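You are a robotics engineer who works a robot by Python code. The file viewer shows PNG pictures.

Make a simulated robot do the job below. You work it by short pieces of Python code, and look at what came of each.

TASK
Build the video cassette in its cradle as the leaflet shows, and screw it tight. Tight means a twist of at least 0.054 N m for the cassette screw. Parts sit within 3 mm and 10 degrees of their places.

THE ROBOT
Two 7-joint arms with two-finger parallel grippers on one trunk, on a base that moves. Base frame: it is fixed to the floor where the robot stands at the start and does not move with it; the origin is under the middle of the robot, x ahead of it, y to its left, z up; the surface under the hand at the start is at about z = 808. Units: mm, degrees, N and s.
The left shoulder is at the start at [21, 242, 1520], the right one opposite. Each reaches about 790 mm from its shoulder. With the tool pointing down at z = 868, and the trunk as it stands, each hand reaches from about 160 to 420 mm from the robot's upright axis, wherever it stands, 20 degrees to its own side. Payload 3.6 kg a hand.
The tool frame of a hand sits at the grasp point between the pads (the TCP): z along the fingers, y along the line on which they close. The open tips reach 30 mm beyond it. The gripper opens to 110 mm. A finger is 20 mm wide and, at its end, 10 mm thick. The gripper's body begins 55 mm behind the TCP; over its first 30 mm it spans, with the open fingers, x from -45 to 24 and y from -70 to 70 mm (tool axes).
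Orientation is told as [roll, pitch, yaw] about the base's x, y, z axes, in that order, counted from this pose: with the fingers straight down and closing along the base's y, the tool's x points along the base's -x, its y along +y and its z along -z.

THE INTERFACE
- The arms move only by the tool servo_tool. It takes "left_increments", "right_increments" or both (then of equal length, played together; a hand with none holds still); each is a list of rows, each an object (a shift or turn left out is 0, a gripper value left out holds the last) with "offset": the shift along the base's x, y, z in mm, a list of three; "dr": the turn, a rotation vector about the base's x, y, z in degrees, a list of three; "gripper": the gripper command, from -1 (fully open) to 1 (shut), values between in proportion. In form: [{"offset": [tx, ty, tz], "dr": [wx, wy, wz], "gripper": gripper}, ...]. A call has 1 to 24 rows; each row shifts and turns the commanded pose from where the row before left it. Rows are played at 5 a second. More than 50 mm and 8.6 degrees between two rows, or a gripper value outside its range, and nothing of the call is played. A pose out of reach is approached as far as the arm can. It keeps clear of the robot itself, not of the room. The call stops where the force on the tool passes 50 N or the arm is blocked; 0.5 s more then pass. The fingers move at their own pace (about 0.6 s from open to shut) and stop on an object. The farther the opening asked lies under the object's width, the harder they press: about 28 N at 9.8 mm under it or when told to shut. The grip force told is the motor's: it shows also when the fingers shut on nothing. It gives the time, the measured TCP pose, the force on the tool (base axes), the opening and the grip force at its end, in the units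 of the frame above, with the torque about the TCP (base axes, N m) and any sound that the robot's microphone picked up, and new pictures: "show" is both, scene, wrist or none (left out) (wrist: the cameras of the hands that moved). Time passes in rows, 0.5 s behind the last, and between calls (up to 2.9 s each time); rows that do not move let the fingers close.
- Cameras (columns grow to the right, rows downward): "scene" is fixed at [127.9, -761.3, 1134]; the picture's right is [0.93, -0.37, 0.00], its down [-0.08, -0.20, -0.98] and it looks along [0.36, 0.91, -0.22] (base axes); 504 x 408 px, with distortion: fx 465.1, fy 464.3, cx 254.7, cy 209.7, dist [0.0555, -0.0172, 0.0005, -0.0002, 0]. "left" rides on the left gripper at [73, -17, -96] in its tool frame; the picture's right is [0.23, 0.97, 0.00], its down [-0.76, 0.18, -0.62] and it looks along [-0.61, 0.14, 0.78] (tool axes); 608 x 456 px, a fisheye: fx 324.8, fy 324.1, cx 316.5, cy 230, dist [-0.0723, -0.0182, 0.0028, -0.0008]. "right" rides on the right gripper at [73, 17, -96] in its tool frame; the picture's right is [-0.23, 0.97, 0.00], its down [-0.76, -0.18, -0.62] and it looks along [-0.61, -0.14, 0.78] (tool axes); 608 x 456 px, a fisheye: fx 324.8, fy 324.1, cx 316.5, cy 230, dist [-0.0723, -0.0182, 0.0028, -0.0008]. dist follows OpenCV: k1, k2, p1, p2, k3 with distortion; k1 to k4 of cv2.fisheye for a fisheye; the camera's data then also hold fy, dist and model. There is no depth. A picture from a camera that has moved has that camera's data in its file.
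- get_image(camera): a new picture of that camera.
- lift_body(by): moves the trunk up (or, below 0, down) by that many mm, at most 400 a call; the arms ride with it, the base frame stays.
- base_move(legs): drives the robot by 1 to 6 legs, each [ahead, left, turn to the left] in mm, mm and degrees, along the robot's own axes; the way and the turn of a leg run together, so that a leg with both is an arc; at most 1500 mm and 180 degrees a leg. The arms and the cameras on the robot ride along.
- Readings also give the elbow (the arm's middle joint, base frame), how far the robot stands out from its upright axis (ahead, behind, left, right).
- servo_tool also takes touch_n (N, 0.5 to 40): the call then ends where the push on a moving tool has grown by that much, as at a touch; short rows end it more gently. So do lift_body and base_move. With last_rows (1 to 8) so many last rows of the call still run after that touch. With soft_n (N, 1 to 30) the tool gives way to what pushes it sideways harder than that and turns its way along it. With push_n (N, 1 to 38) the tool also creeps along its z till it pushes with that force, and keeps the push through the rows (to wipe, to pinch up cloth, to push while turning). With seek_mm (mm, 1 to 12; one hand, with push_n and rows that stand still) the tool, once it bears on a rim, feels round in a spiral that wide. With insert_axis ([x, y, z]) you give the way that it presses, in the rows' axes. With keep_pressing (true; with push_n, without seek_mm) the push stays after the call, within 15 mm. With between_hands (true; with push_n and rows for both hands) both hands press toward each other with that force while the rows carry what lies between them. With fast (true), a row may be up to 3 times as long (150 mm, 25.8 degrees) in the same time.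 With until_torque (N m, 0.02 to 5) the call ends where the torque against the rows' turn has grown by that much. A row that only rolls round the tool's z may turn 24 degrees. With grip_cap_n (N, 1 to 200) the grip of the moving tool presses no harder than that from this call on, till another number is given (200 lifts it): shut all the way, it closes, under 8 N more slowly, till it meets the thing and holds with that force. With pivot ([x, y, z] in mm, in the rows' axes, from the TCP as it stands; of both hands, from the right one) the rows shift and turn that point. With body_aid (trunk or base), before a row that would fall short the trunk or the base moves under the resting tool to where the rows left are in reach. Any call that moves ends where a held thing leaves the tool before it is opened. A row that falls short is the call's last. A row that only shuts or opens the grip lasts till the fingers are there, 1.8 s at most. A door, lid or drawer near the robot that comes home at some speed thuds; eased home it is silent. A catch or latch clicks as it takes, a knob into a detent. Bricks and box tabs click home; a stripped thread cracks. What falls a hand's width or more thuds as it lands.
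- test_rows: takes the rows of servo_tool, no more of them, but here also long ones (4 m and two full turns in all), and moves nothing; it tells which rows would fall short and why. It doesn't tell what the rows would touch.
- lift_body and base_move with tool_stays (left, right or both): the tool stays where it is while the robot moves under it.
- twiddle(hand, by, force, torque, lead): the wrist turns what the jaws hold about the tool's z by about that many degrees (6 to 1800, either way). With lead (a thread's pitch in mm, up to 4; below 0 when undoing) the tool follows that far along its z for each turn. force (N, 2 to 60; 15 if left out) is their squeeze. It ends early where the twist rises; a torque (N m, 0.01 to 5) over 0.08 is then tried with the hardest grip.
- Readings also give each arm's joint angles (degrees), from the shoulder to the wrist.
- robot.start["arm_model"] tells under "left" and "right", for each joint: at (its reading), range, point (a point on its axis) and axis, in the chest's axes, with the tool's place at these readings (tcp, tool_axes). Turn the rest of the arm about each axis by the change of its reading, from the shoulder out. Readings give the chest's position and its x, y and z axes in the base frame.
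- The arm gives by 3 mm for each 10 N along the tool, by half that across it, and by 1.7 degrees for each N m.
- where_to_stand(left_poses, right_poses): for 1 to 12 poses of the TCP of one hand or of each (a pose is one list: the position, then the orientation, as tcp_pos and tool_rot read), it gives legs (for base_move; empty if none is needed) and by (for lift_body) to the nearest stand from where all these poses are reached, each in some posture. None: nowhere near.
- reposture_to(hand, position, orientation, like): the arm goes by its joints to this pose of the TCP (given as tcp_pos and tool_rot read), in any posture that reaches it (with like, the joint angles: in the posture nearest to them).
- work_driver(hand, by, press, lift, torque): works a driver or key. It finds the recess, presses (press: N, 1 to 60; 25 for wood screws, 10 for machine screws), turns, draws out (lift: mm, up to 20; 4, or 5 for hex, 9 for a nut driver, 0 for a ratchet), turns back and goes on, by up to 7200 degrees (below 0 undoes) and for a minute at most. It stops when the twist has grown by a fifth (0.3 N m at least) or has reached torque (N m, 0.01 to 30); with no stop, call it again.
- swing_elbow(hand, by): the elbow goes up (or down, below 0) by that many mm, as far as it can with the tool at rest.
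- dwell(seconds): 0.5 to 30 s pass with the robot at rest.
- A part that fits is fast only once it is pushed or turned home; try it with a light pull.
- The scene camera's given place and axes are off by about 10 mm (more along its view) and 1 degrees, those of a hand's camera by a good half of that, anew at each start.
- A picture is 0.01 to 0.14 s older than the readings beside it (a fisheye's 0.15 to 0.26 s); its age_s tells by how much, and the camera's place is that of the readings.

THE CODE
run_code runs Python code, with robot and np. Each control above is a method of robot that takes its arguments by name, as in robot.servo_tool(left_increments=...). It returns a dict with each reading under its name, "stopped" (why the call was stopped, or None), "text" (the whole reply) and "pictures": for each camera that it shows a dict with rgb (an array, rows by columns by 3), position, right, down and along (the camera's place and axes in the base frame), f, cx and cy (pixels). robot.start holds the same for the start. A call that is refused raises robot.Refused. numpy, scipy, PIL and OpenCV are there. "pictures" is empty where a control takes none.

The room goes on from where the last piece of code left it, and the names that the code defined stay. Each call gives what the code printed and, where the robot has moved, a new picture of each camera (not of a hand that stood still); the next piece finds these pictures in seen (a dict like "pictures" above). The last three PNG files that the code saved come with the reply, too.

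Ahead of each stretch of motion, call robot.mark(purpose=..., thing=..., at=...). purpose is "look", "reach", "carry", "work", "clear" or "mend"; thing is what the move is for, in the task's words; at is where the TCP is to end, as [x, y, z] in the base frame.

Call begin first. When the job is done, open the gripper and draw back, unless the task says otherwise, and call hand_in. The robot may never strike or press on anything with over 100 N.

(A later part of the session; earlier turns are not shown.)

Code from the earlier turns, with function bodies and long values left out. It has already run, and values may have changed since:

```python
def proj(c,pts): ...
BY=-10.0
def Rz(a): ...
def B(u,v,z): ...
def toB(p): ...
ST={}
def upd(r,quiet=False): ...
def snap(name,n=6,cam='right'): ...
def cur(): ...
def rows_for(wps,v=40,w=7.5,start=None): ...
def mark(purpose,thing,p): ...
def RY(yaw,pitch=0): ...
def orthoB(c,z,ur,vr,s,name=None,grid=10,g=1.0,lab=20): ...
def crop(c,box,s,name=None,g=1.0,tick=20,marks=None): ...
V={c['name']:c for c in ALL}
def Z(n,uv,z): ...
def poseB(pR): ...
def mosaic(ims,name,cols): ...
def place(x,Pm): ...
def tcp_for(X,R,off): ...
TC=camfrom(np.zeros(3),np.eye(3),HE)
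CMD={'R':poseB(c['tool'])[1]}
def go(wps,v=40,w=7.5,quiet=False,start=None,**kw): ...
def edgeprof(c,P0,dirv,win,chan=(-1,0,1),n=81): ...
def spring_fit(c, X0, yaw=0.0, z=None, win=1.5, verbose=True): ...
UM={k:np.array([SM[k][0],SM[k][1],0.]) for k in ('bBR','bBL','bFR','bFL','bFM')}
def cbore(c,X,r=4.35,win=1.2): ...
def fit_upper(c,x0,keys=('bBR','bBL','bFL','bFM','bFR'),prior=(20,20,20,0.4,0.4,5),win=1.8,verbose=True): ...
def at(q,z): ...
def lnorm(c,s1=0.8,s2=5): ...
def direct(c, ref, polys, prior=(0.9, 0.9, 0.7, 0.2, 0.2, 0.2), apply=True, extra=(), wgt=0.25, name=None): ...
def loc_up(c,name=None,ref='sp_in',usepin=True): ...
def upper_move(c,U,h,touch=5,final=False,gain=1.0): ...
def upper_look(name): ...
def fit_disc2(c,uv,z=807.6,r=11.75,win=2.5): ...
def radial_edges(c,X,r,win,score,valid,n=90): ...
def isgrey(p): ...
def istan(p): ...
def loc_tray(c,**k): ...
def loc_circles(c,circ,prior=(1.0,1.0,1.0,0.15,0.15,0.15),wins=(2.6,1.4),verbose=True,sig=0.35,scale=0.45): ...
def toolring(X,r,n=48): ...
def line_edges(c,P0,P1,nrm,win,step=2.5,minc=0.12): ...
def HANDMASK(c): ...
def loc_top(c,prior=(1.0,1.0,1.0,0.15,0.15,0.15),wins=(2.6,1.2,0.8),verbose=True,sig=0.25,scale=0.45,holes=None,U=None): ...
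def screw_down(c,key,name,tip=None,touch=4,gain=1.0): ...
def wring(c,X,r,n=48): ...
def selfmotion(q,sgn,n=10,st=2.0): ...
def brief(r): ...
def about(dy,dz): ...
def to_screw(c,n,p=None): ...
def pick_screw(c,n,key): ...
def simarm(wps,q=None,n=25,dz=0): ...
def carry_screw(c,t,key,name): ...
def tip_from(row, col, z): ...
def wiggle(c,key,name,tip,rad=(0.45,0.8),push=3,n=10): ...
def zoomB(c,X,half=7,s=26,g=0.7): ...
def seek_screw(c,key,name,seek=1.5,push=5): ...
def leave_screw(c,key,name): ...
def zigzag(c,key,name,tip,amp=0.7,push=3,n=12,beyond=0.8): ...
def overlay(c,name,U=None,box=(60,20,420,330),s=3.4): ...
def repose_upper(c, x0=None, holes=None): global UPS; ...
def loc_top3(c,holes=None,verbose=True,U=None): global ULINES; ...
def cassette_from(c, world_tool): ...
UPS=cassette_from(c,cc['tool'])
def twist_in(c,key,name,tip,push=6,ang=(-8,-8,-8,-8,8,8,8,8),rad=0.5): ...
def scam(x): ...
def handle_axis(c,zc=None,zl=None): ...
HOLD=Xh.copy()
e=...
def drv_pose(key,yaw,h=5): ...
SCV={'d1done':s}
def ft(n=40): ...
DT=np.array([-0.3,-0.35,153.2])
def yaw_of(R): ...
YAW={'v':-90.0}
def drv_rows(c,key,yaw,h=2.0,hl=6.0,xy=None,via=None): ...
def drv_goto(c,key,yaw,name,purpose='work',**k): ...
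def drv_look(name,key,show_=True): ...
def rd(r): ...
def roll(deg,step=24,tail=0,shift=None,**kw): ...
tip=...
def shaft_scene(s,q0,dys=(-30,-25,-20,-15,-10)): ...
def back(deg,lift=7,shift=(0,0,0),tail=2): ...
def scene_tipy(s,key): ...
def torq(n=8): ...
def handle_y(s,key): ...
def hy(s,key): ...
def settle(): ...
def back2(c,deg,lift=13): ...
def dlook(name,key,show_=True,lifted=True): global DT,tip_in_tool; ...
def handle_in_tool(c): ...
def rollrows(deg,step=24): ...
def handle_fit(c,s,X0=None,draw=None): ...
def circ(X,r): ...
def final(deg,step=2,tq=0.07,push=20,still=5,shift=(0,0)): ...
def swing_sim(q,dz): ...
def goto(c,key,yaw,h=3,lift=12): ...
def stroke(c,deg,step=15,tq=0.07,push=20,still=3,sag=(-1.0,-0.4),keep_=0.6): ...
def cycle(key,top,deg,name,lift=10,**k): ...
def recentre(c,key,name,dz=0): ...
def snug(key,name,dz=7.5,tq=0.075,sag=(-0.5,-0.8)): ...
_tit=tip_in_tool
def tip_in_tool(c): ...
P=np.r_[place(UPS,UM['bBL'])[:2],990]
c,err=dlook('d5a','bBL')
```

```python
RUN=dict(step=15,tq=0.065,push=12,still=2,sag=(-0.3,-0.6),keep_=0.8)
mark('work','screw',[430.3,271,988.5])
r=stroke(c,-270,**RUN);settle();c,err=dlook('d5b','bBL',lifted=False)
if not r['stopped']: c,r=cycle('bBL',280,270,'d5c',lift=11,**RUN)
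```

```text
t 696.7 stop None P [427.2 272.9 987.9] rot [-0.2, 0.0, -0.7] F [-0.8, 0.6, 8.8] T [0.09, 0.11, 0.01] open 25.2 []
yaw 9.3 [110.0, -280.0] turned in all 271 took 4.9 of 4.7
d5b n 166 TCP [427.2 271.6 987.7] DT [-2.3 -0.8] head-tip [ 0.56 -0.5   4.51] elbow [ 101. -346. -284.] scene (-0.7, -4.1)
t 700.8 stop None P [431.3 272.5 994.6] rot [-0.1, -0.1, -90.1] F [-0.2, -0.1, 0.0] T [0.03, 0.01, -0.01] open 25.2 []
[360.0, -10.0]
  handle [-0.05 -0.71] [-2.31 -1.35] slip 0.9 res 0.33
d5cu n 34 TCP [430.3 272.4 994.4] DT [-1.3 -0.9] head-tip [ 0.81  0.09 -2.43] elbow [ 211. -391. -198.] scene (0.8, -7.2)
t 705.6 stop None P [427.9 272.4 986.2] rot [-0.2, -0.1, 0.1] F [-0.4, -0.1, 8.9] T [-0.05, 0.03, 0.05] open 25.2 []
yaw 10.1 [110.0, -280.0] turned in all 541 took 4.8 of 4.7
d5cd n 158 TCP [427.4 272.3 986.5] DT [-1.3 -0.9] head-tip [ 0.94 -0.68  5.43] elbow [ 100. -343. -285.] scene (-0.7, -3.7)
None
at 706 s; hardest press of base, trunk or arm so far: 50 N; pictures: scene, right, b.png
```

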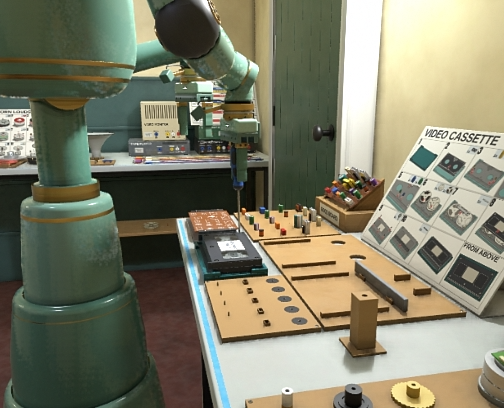

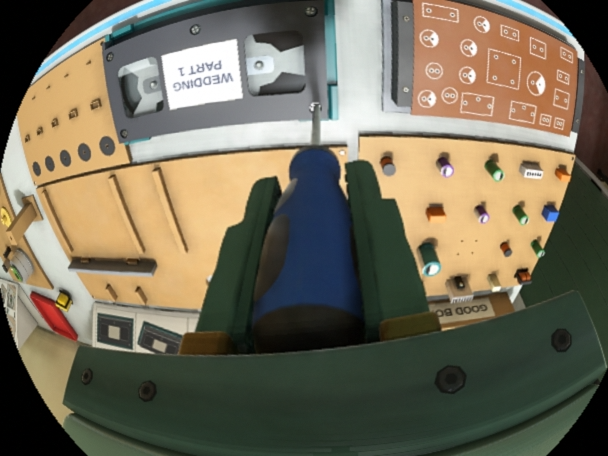

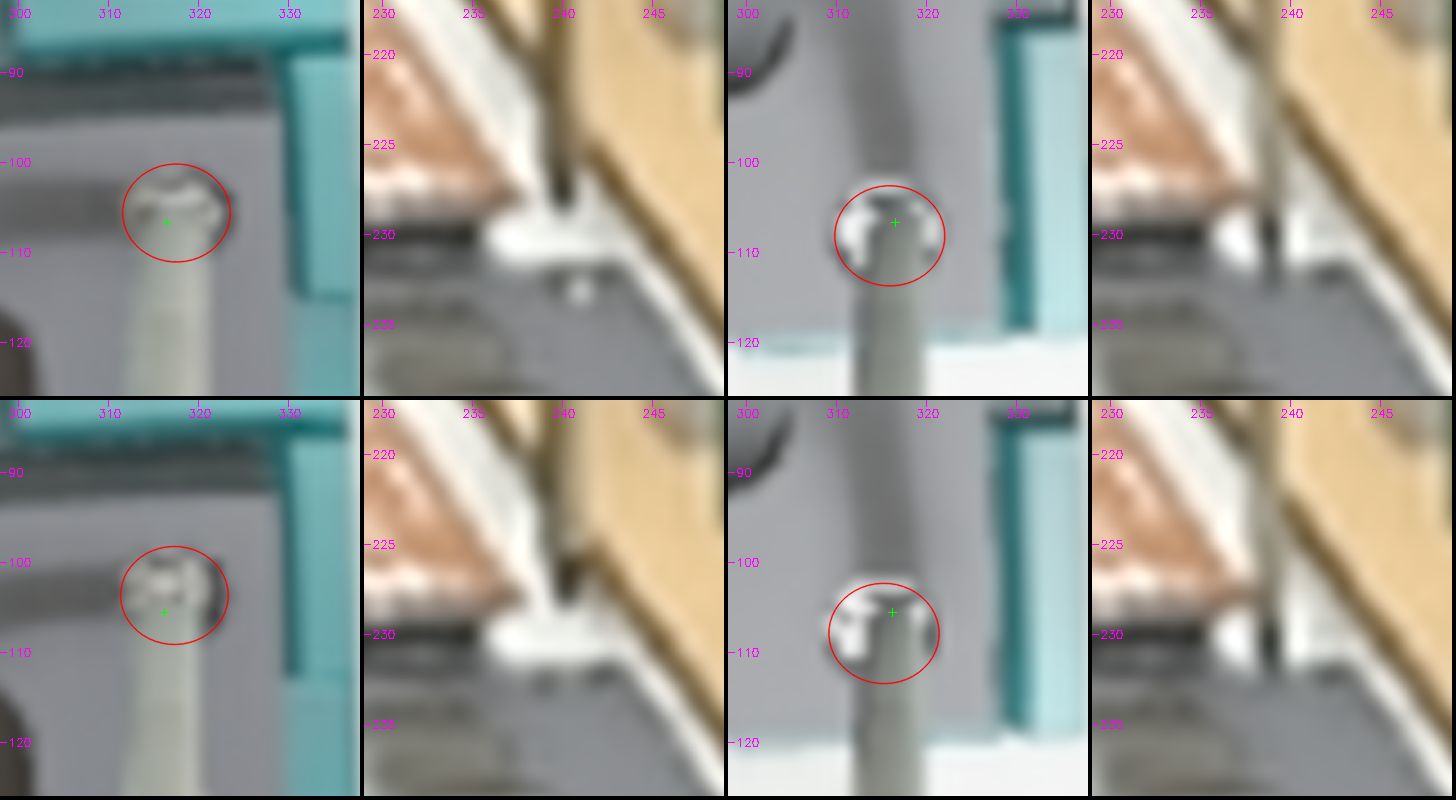

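```python
PICS=[];RUN.update(sag=(0.3,-0.8))
for nm in ['d5d','d5e']:
    t0=ST['time'];c,r=cycle('bBL',280,270,nm,lift=11,**RUN)
    if r is None or r['stopped'] or ST['time']-t0>10.5: break
```

```text
t 709.6 stop None P [429.8 272.6 993.9] rot [0.0, -0.2, -90.3] F [0.6, -0.3, -0.9] T [0.01, -0.01, -0.01] open 25.2 []
[360.0, -10.0]
  handle [ 0.1  -0.68] [-2.51 -1.65] slip 1.0 res 0.34
d5du n 35 TCP [429.9 273.1 993.7] DT [-0.7 -0.8] head-tip [ 0.98 -0.93 -1.79] elbow [ 209. -391. -199.] scene (0.3, -6.9)
t 714.3 stop None P [429.2 271.5 986.1] rot [0.2, 0.2, 0.0] F [-0.2, 0.4, 11.6] T [-0.03, 0.16, 0.0] open 25.2 []
yaw 10.0 [110.0, -280.0] turned in all 811 took 4.7 of 4.7
d5dd n 158 TCP [428.8 271.4 986.2] DT [-0.7 -0.8] head-tip [ 1.52 -0.19  5.73] elbow [ 100. -343. -285.] scene (-0.6, -3.3)
None
t 718.7 stop None P [430.3 271.2 992. ] rot [0.1, 0.3, -90.5] F [-0.5, -0.6, -0.6] T [0.01, -0.05, -0.01] open 25.2 []
[360.0, -10.0]
  handle [ 0.11 -0.66] [-2.36 -1.44] slip 1.1 res 0.35
d5eu n 41 TCP [430.9 270.4 991.8] DT [-0.9 -0.8] head-tip [-0.23  0.79 -0.01] elbow [ 207. -393. -200.] scene (0.9, -5.6)
t 723.4 stop None P [430.3 271.3 986.1] rot [0.1, 0.1, 0.1] F [-1.0, -1.9, 12.7] T [-0.19, 0.15, -0.01] open 25.2 []
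yaw 10.1 [110.0, -280.0] turned in all 1080 took 4.7 of 4.7
d5ed n 160 TCP [430.1 271.1 985.9] DT [-0.9 -0.8] head-tip [0.   0.15 5.89] elbow [  99. -340. -286.] scene (-0.6, -1.4)
None
at 724 s; hardest press of base, trunk or arm so far: 50 N; pictures: scene, b.png
```

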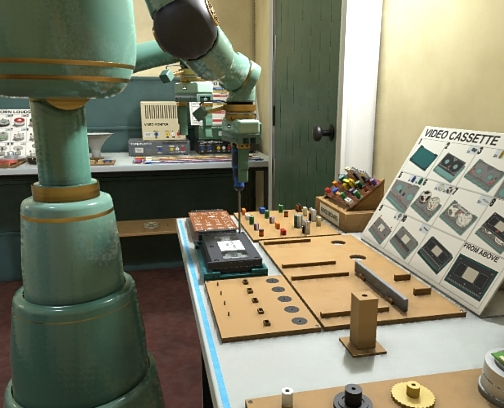

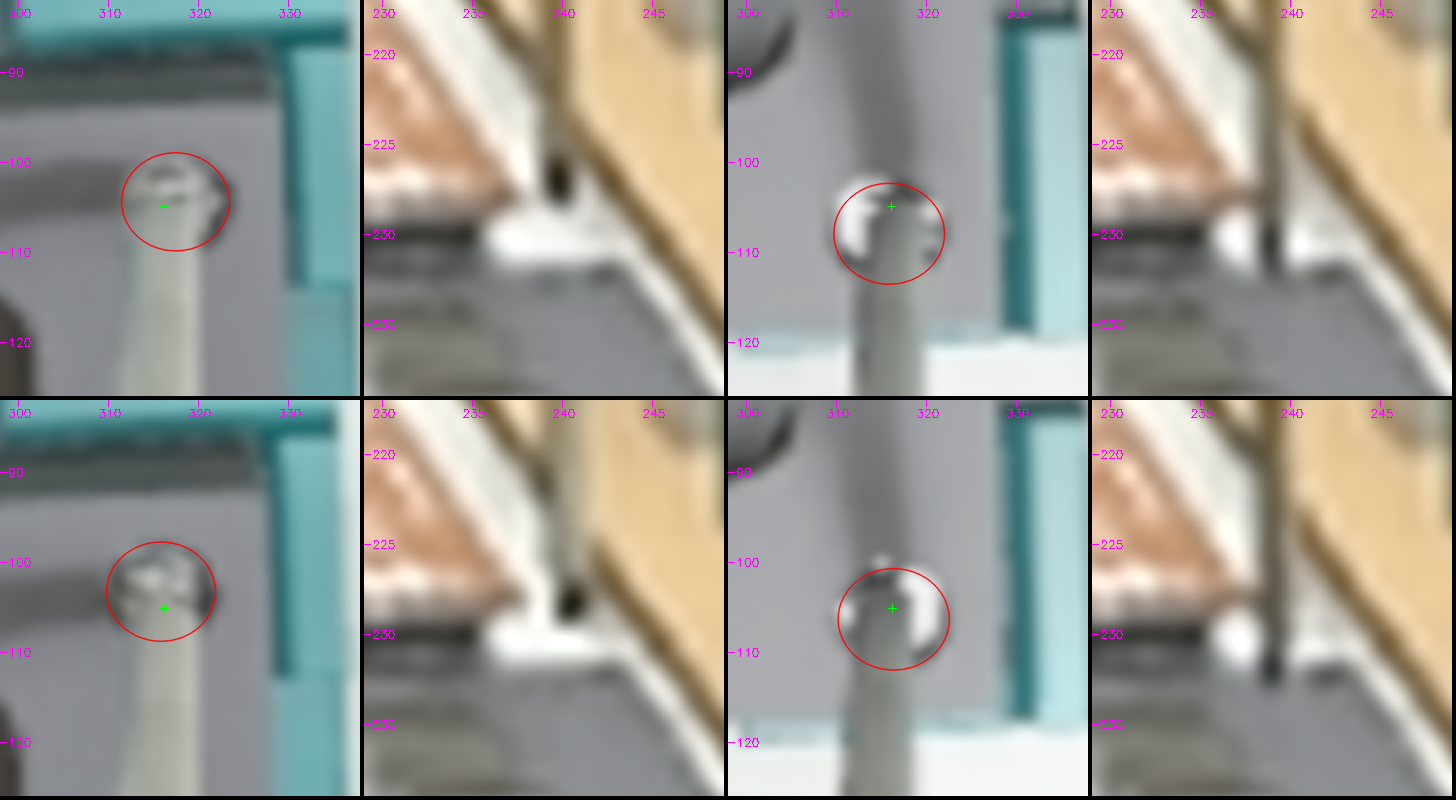

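```python
FIN=dict(step=15,tq=0.07,push=20,still=3,sag=(-0.5,-1.2),keep_=0.85)
PICS=[]
c,r=cycle('bBL',280,270,'d5f',lift=12,**FIN)
if r is not None and not r['stopped']:
    c,r=cycle('bBL',280,240,'d5g',lift=15,**{**FIN,'step':12})
```

```text
t 727.6 stop None P [431.5 273.3 993.2] rot [-0.1, 0.1, -90.4] F [0.1, -0.5, -0.3] T [-0.01, -0.05, 0.04] open 25.2 []
[360.0, -10.0]
  handle [ 0.53 -0.81] [-3.05 -1.64] slip 1.1 res 0.34
d5fu n 39 TCP [431.2 272.6 993.2] DT [ 1. -1.] head-tip [ 0.43 -2.74 -1.34] elbow [ 208. -391. -201.] scene (0.3, -6.4)
t 732.5 stop None P [431.  273.8 984.4] rot [-0.2, -0.4, -0.1] F [0.2, -1.9, 19.9] T [-0.25, 0.04, 0.03] open 25.2 []
yaw 9.9 [110.0, -280.0] turned in all 1350 took 4.9 of 4.9
d5fd n 156 TCP [430.5 273.  984.4] DT [ 1. -1.] head-tip [-0.4  -0.42  7.43] elbow [  94. -332. -290.] scene (-0.3, -1.8)
None
t 736.5 stop None P [431.7 270.8 990.5] rot [0.1, -0.1, -90.2] F [0.3, -0.2, -1.0] T [-0.02, -0.03, -0.01] open 25.2 []
[360.0, -10.0]
  handle [ 1.2  -0.92] [-3.5  -1.52] slip 1.4 res 0.39
d5gu n 38 TCP [431.9 270.1 990.6] DT [ 3.1 -1.2] head-tip [-0.21 -1.73  0.85] elbow [ 204. -392. -203.] scene (0.9, -6.0)
t 741.6 stop stopped in row 16 (right hand): the torque grew by the amount asked; the commanded pose is now the measured one P [429.2 272.  984.4] rot [-0.1, 0.3, 143.8] F [0.1, -0.3, 1.1] T [0.0, -0.02, -0.01] open 25.2 []
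yaw 153.8 [250.0, -140.0] turned in all 1476 took 5.1 of 5.3
d5gd n 102 TCP [428.2 271.2 984.1] DT [ 3.1 -1.2] head-tip [-2.03  0.22  7.41] elbow [ 159. -380. -244.] scene (0.9, -2.3)
None
at 742 s; hardest press of base, trunk or arm so far: 50 N; pictures: scene, right, b.png
```

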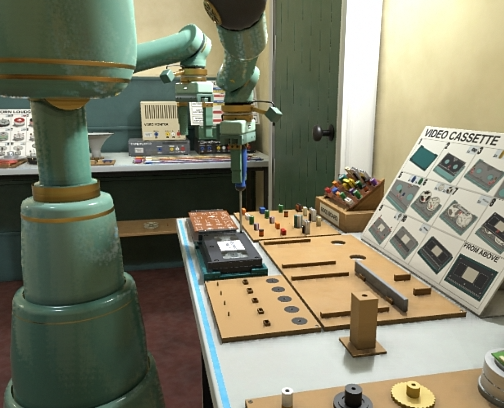

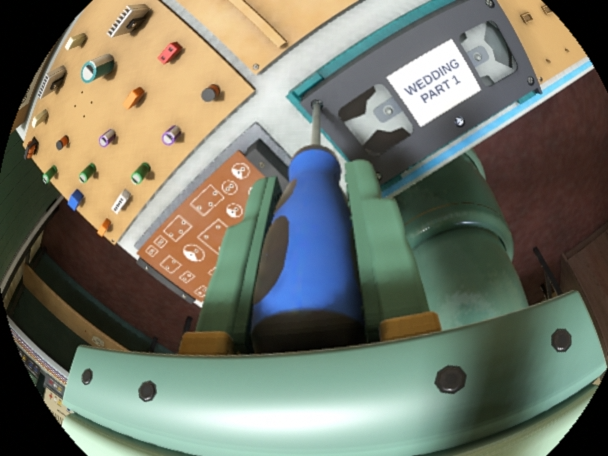

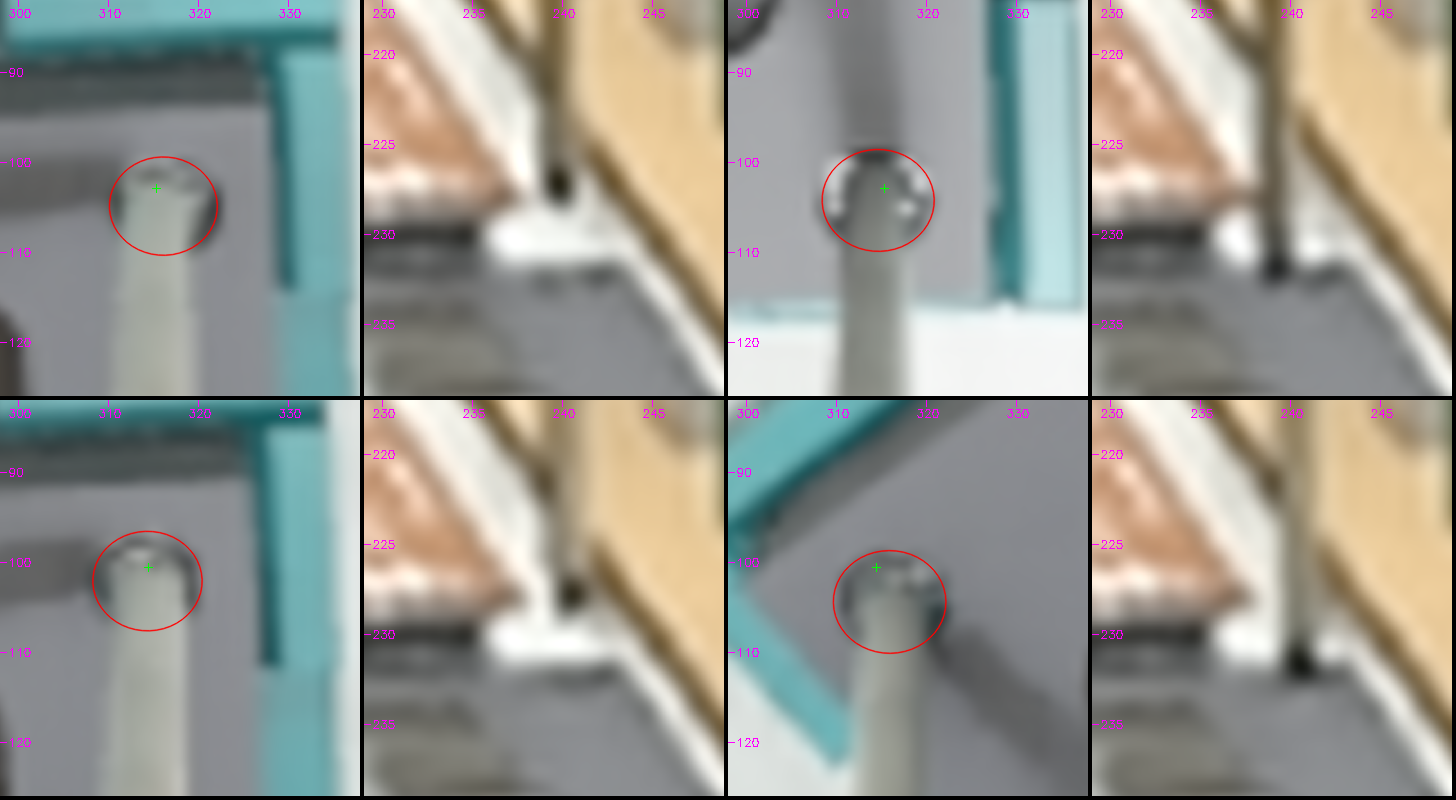

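```python
r=final(-45,step=2.5,tq=0.075,shift=(-1.0,-1.0),still=5);settle();PICS=[];c,err=dlook('d5h','bBL')
```

```text
t 744.4 stop stopped in row 9 (right hand): the torque grew by the amount asked; the commanded pose is now the measured one P [430.6 273.1 984.2] rot [0.0, 0.5, 140.2] F [0.9, -0.4, 0.3] T [-0.08, -0.05, -0.01] open 25.2 []
yaw 150.2 turned 3.6
  handle [ 0.72 -0.63] [-3.26 -1.78] slip 1.8 res 0.51
d5h n 97 TCP [428.5 271.8 983.1] DT [ 1.7 -0.7] head-tip [-1.43 -0.22  7.99] elbow [ 158. -379. -245.] scene (1.5, -2.3)
at 745 s; hardest press of base, trunk or arm so far: 50 N; pictures: scene, right, b.png
```

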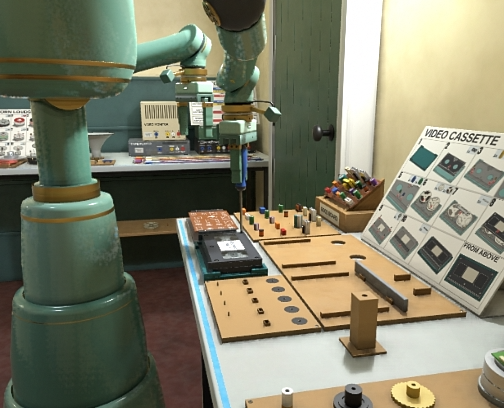

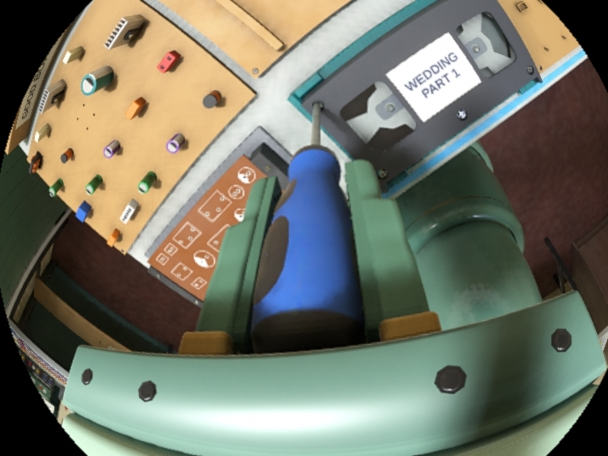

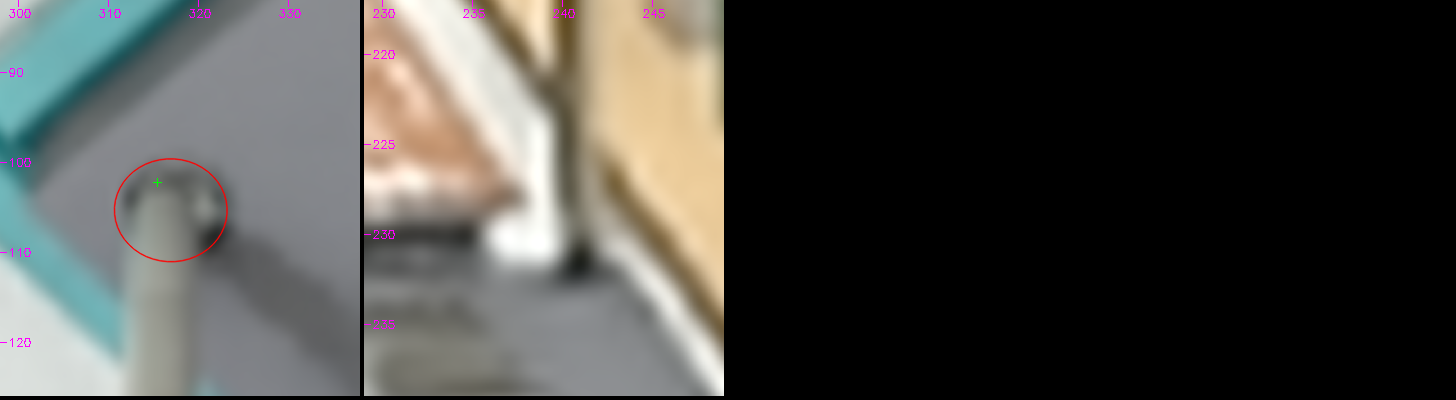

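```python
print([k for k in V.keys() if k.startswith(('sd','d1'))])
ims=[]
for n in [k for k in V.keys() if k.startswith('sd')]+['d1b','d5h']:
    print(n,np.round(poseB(V[n]['tool'])[0],1),np.round(np.degrees(np.arctan2(-poseB(V[n]['tool'])[1][1,0],-poseB(V[n]['tool'])[1][0,0])),1))
    ims.append(crop(V[n],(230,60,400,360),1.6,None,g=0.7,tick=50))
mosaic(ims,'a.png',5)
q0=proj(V['scn'],B(*HOLD));print(q0,HOLD)
mosaic([crop(V['scn'],(q0[0]-30,q0[1]-130,q0[0]+30,q0[1]+70),4.5,None,g=0.7,tick=20),crop(SCV['d5h'],(q0[0]-30,q0[1]-130,q0[0]+30,q0[1]+70),4.5,None,g=0.7,tick=20)],'b.png',2)
```

```text
['sd_pre', 'sd_low', 'sd_grip', 'sd_up', 'd1', 'd1done', 'd1b', 'd1c', 'd1d', 'd1e', 'd1f', 'd1g', 'd1h', 'd1i', 'd1j', 'd1k', 'd1l', 'd1m', 'd1n', 'd1o', 'd1p', 'd1q', 'd1r', 'd1s', 'd1t', 'd1u', 'd1v']
sd_pre [ 518.5 -180.6 1042. ] 135.3
sd_low [ 516.1 -182.8  956.5] 135.5
sd_grip [ 516.2 -181.9  956.7] 134.9
sd_up [ 515.3 -182.6 1041.9] 135.0
d1b [431.   98.9 996.4] -155.3
d5h [428.5 271.8 983. ] 150.6
[362.452 295.581] [ 516.255 -180.715  873.   ]
at 745 s; hardest press of base, trunk or arm so far: 50 N; pictures: a.png, b.png
```

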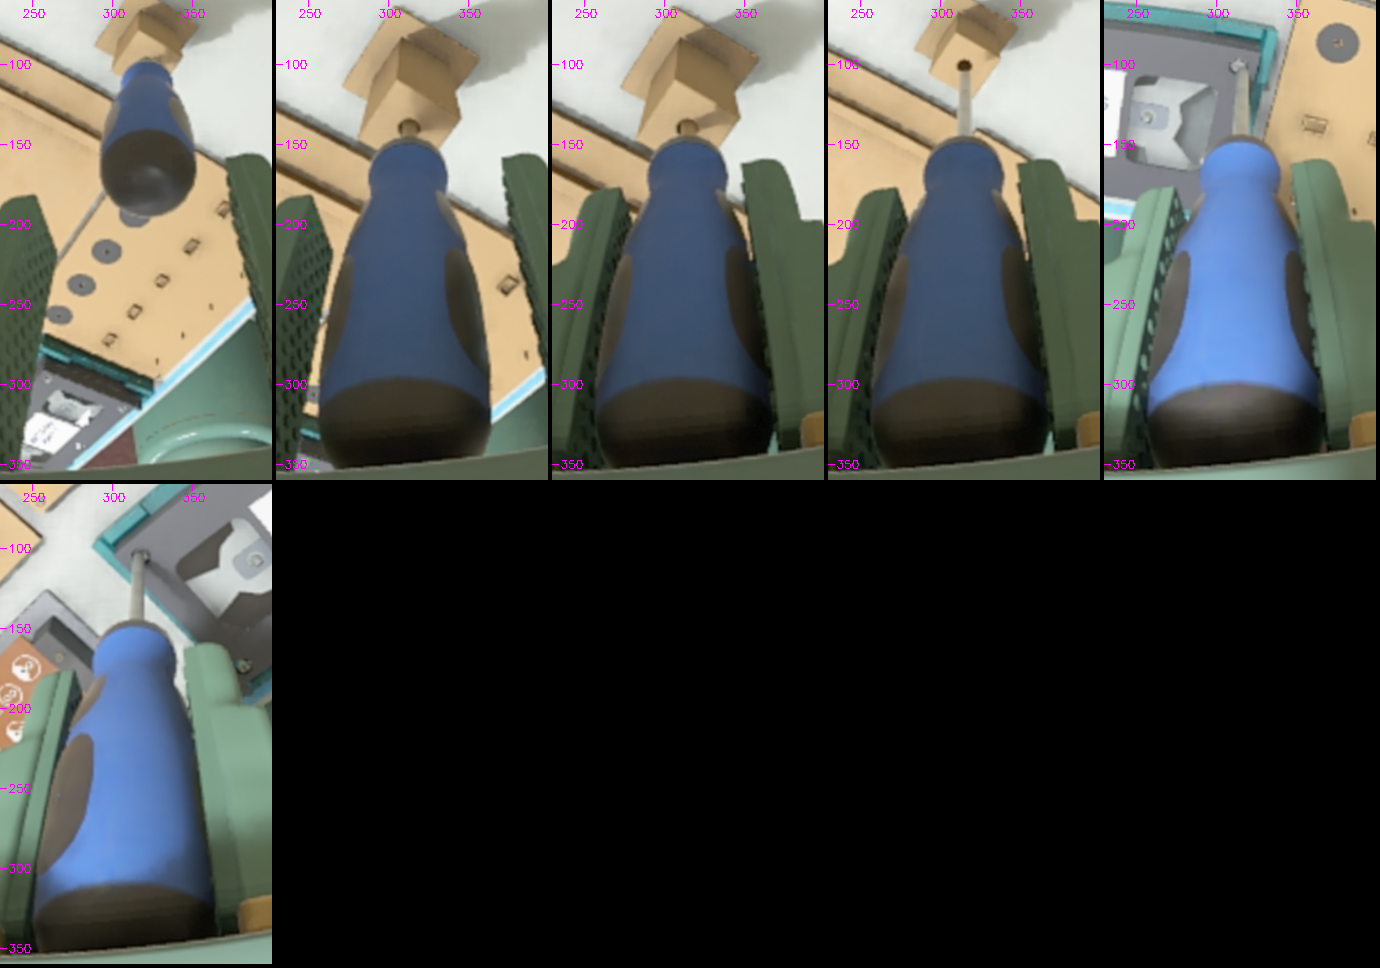

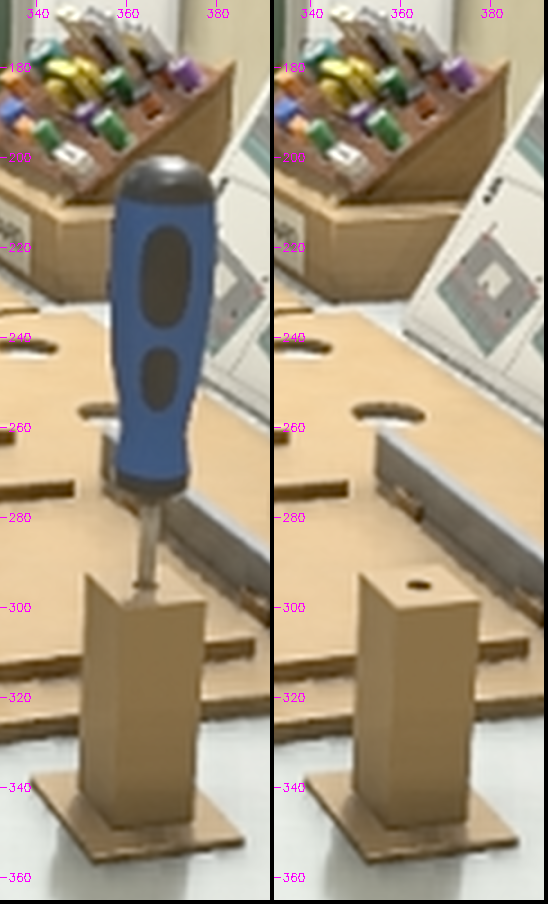

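```python
p,R=V['d5h']['est'];CMD['R']=R;Rh=RY(153)
tgt=tcp_for(HOLD+[0,0,9],Rh,DT);print(tgt)
o=simarm([(p+[0,0,40],R),(tgt,Rh),(tgt-[0,0,80],Rh)])
d=tgt-p
wps=[dict(p=p+[0,0,8],n=1),dict(p=p+[0,0,26],n=1),dict(p=p+np.r_[d[:2]*0.03,45],n=1),dict(p=p+np.r_[d[:2]*0.09,57],n=1),dict(p=np.r_[p[:2]+d[:2]*0.9,tgt[2]+9],R=Rh,v=42),dict(p=np.r_[p[:2]+d[:2]*0.965,tgt[2]+7],n=1),dict(p=np.r_[tgt[:2],tgt[2]+3],n=1),dict(p=tgt,n=1),dict(p=tgt,n=2)]
print(robot.test_rows(right_increments=rows_for(wps,start=(p,R)))['text'])
```

```text
[ 514.393 -180.605 1033.43 ]
[ 429.  272. 1023.] q [ 29.  34. -70.  99.  68. -96. -35.] elbow(chest) [ 163. -393. -234.]
[ 514. -181. 1033.] q [  10.   83.  -65.   78.  105.  -40. -127.] elbow(chest) [  43. -548.  -60.]
[ 514. -181.  953.] q [  11.   67.  -64.   58.  108.  -39. -138.] elbow(chest) [  58. -520. -139.]
every row is in reach
at 745 s; hardest press of base, trunk or arm so far: 50 N; pictures: scene
```

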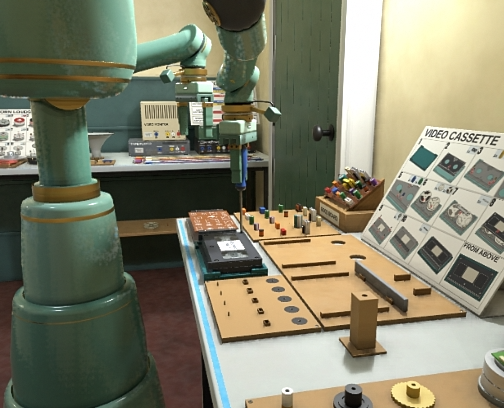

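```python
mark('carry','screwdriver',tgt);r=go(wps,start=(p,R));rd(r);YAW['v']=153
c=snap('h_pre',10);DT=tip_in_tool(c);print(DT)
s=snap('x',12,'scene');SCV['h_pre']=s;q0=proj(V['scn'],B(*HOLD))
est=poseB(c['tool']);print(np.round(est[0],1),'tip',np.round(est[0]+est[1]@DT,1))
a=crop(c,(295,75,340,125),14,None,g=0.8,tick=5,marks=[(wring(c,HOLD,3.75),(255,0,0)),([proj(TC,DT)],(0,255,0))]);b=crop(s,(q0[0]-14,q0[1]-22,q0[0]+14,q0[1]+8),23,None,g=0.8,tick=5);mosaic([a,b],'b.png',2)
```

```text
stop None | t 748.6 | R [ 515.5 -177.9 1034.7] [  0.   -0.1 142.6] F [0.7, 0.7, -0.5] open 25.2 grip 27.3 q [  10.   83.  -65.   78.  106.  -40. -127.]
t 748.6 stop None P [ 515.5 -177.9 1034.7] rot [0.0, -0.1, 142.6] F [0.7, 0.7, -0.5] T [0.0, 0.03, 0.0] open 25.2 []
  handle [ 0.43 -0.75] [-2.95 -1.49] slip 1.9 res 0.34
[  0.645  -0.929 151.26 ]
[ 515.  -177.7 1035. ] tip [ 515.8 -177.2  883.8]
at 749 s; hardest press of base, trunk or arm so far: 50 N; pictures: scene, right, b.png
```

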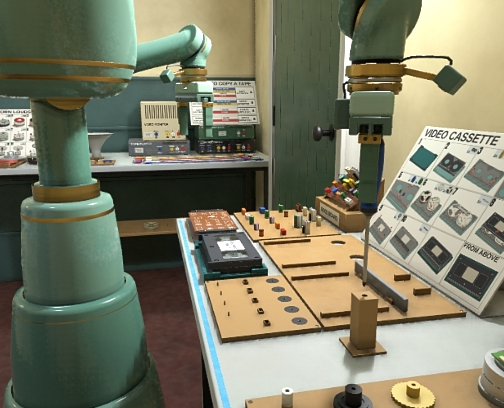

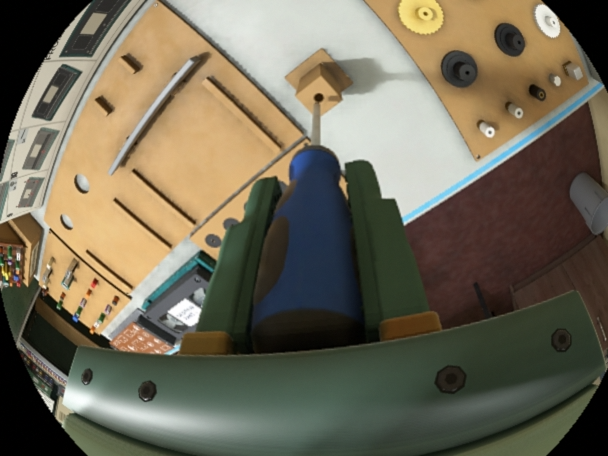

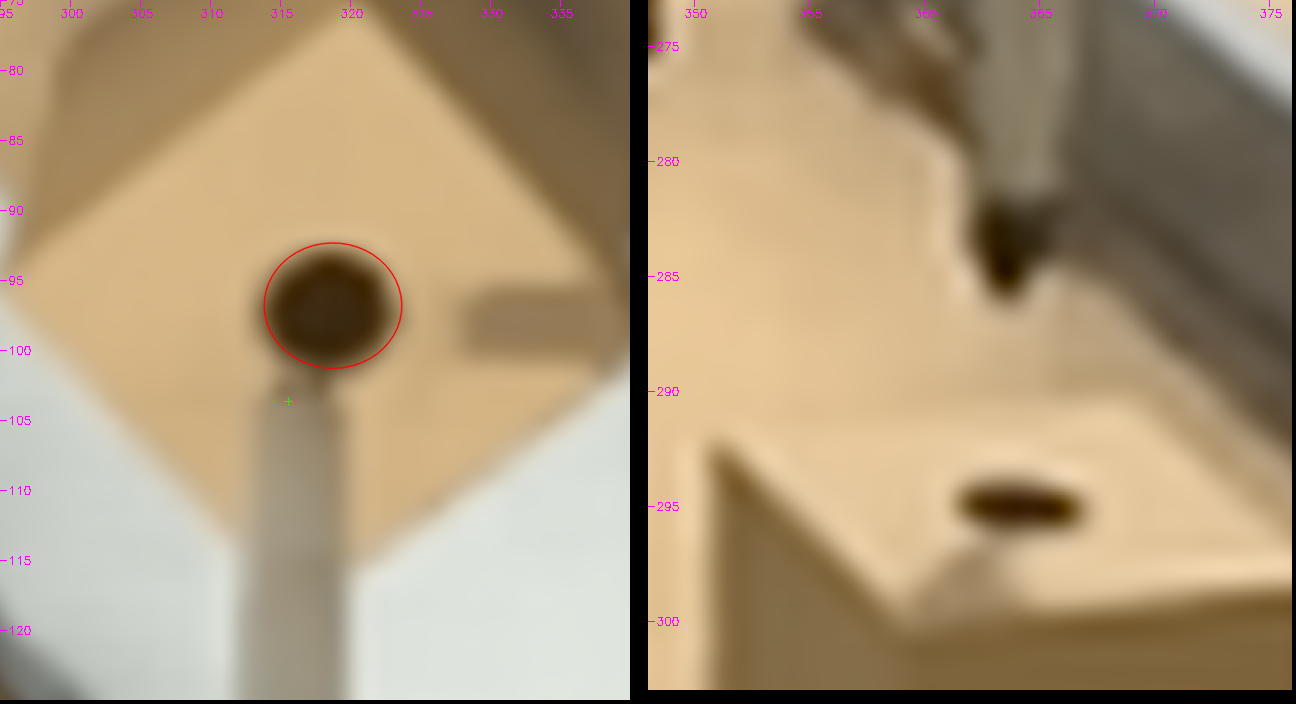

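```python
DT[1]=-0.4
hole=Z(c,(318.3,97.3),873);print(hole)
est=poseB(c['tool']);tip=est[0]+est[1]@DT;e=np.r_[(hole-tip)[:2],0];print(e)
p=est[0];CMD['R']=est[1]
mark('carry','screwdriver',np.r_[(p+e)[:2],954])
r=go([dict(p=p+e+[0,0,-2],n=2),dict(p=p+e+[0,0,-5],n=1),dict(p=p+e+[0,0,-75],v=10),dict(p=p+e+[0,0,-86],v=2.5)],start=est,touch_n=4);rd(r)
c=snap('h_low',8);s=snap('x',8,'scene');SCV['h_low']=s
mosaic([crop(V['scn'],(q0[0]-30,q0[1]-130,q0[0]+30,q0[1]+70),4.5,None,g=0.7,tick=20),crop(s,(q0[0]-30,q0[1]-130,q0[0]+30,q0[1]+70),4.5,None,g=0.7,tick=20)],'b.png',2)
```

```text
Traceback (most recent call last):
  File "code250", line 2, in <module>
    hole=Z(c,(318.3,97.3),873);print(hole)
  File "code25", line 4, in Z
    def Z(n,uv,z): return np.round(toB(onz(V[n],uv,z)),2)
                                           ~^^^
TypeError: unhashable type: 'dict'
at 749 s; hardest press of base, trunk or arm so far: 50 N; pictures: none, as the robot has not moved
```

```python
hole=Z('h_pre',(318.3,97.3),873);print(hole)
est=poseB(c['tool']);tip=est[0]+est[1]@DT;e=np.r_[(hole-tip)[:2],0];print(e);assert np.linalg.norm(e)<5
p=est[0];CMD['R']=est[1]
mark('carry','screwdriver',np.r_[(p+e)[:2],954])
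r=go([dict(p=p+e+[0,0,-2],n=2),dict(p=p+e+[0,0,-5],n=1),dict(p=p+e+[0,0,-75],v=10),dict(p=p+e+[0,0,-86],v=2.5)],start=est,touch_n=4);rd(r)
c=snap('h_low',8);s=snap('x',8,'scene');SCV['h_low']=s
mosaic([crop(V['scn'],(q0[0]-30,q0[1]-130,q0[0]+30,q0[1]+70),4.5,None,g=0.7,tick=20),crop(s,(q0[0]-30,q0[1]-130,q0[0]+30,q0[1]+70),4.5,None,g=0.7,tick=20)],'b.png',2)
```

```text
[ 516.15 -180.19  873.  ]
[ 0.636 -2.488  0.   ]
stop stopped in row 15 (right hand): the force on the tool changed by as much as was asked; the commanded pose now lies on the row's line, as far along as the tool got | t 753.7 | R [ 515.5 -183.1  952.4] [  0.   -0.1 142.6] F [-0.6, 0.7, -1.3] open 25.2 grip 28.7 q [  10.   67.  -62.   56.  108.  -41. -139.]
t 753.7 stop stopped in row 15 (right hand): the force on the tool changed by as much as was asked; the commanded pose now lies on the row's line, as far along as the tool got P [ 515.5 -183.1  952.4] rot [0.0, -0.1, 142.6] F [-0.6, 0.7, -1.3] T [0.0, 0.02, -0.03] open 25.2 []
at 754 s; hardest press of base, trunk or arm so far: 50 N; pictures: scene, right, b.png
```

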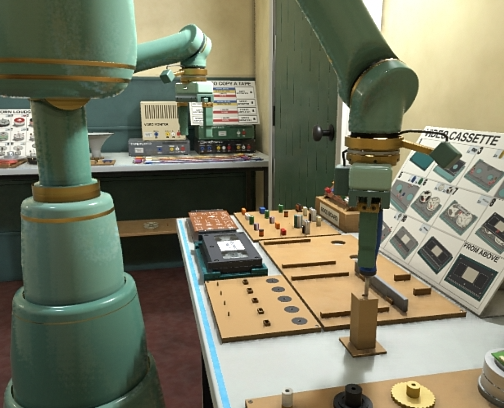

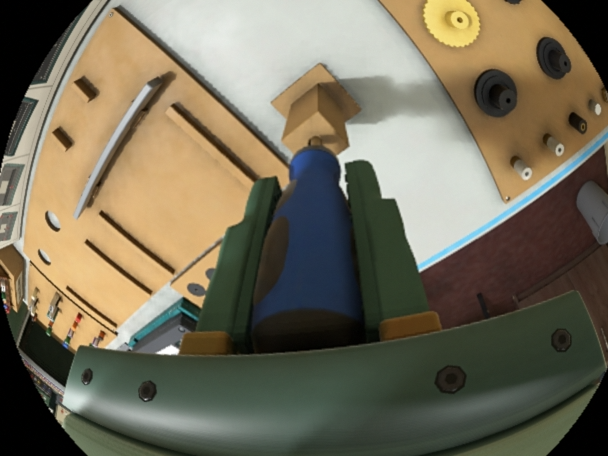

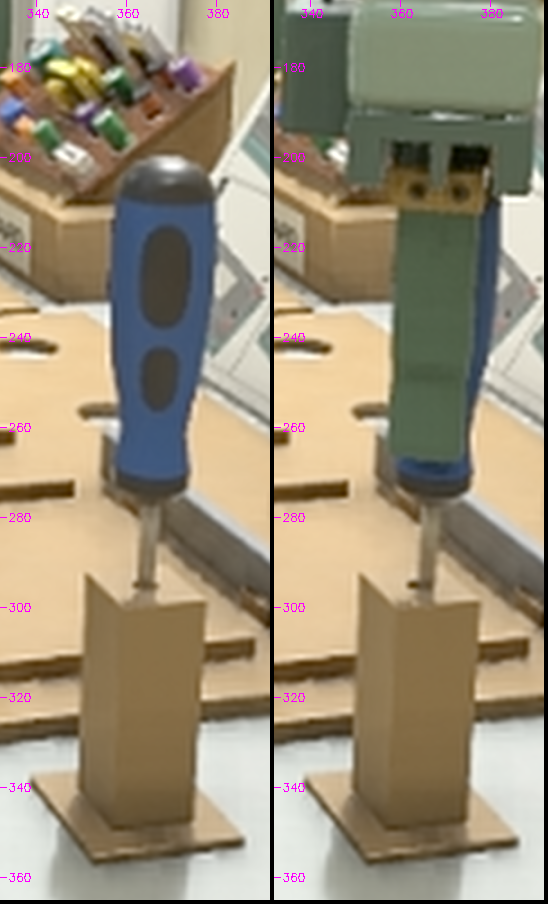

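```python
ims=[]
for n in ['up_low','sp_pre','h_low','d1r','d2f','d1g']:
    cc=V[n];print(n,np.round(toB(cc['position']),0))
    ims.append(orthoB(cc,829,(595,650),(-130,80),6.5,None,g=0.6,grid=10))
mosaic(ims[:3],'a.png',1);mosaic(ims[3:],'b.png',1)
for n in ['leafA','leafC']: print(n,V[n]['rgb'].shape)
mosaic([crop(V['scn'],(345,250,420,320),10,None,g=0.6,tick=10),crop(SCV['d5h'],(345,250,420,320),10,None,g=0.6,tick=10)],'c.png',2)
```

```text
up_low [529. -96. 927.]
sp_pre [637. -93. 931.]
h_low [ 568. -226. 1033.]
d1r [ 482.  145. 1069.]
d2f [ 288.  117. 1068.]
d1g [ 375.  138. 1070.]
leafA (456, 608, 3)
leafC (456, 608, 3)
at 754 s; hardest press of base, trunk or arm so far: 50 N; pictures: a.png, b.png, c.png
```

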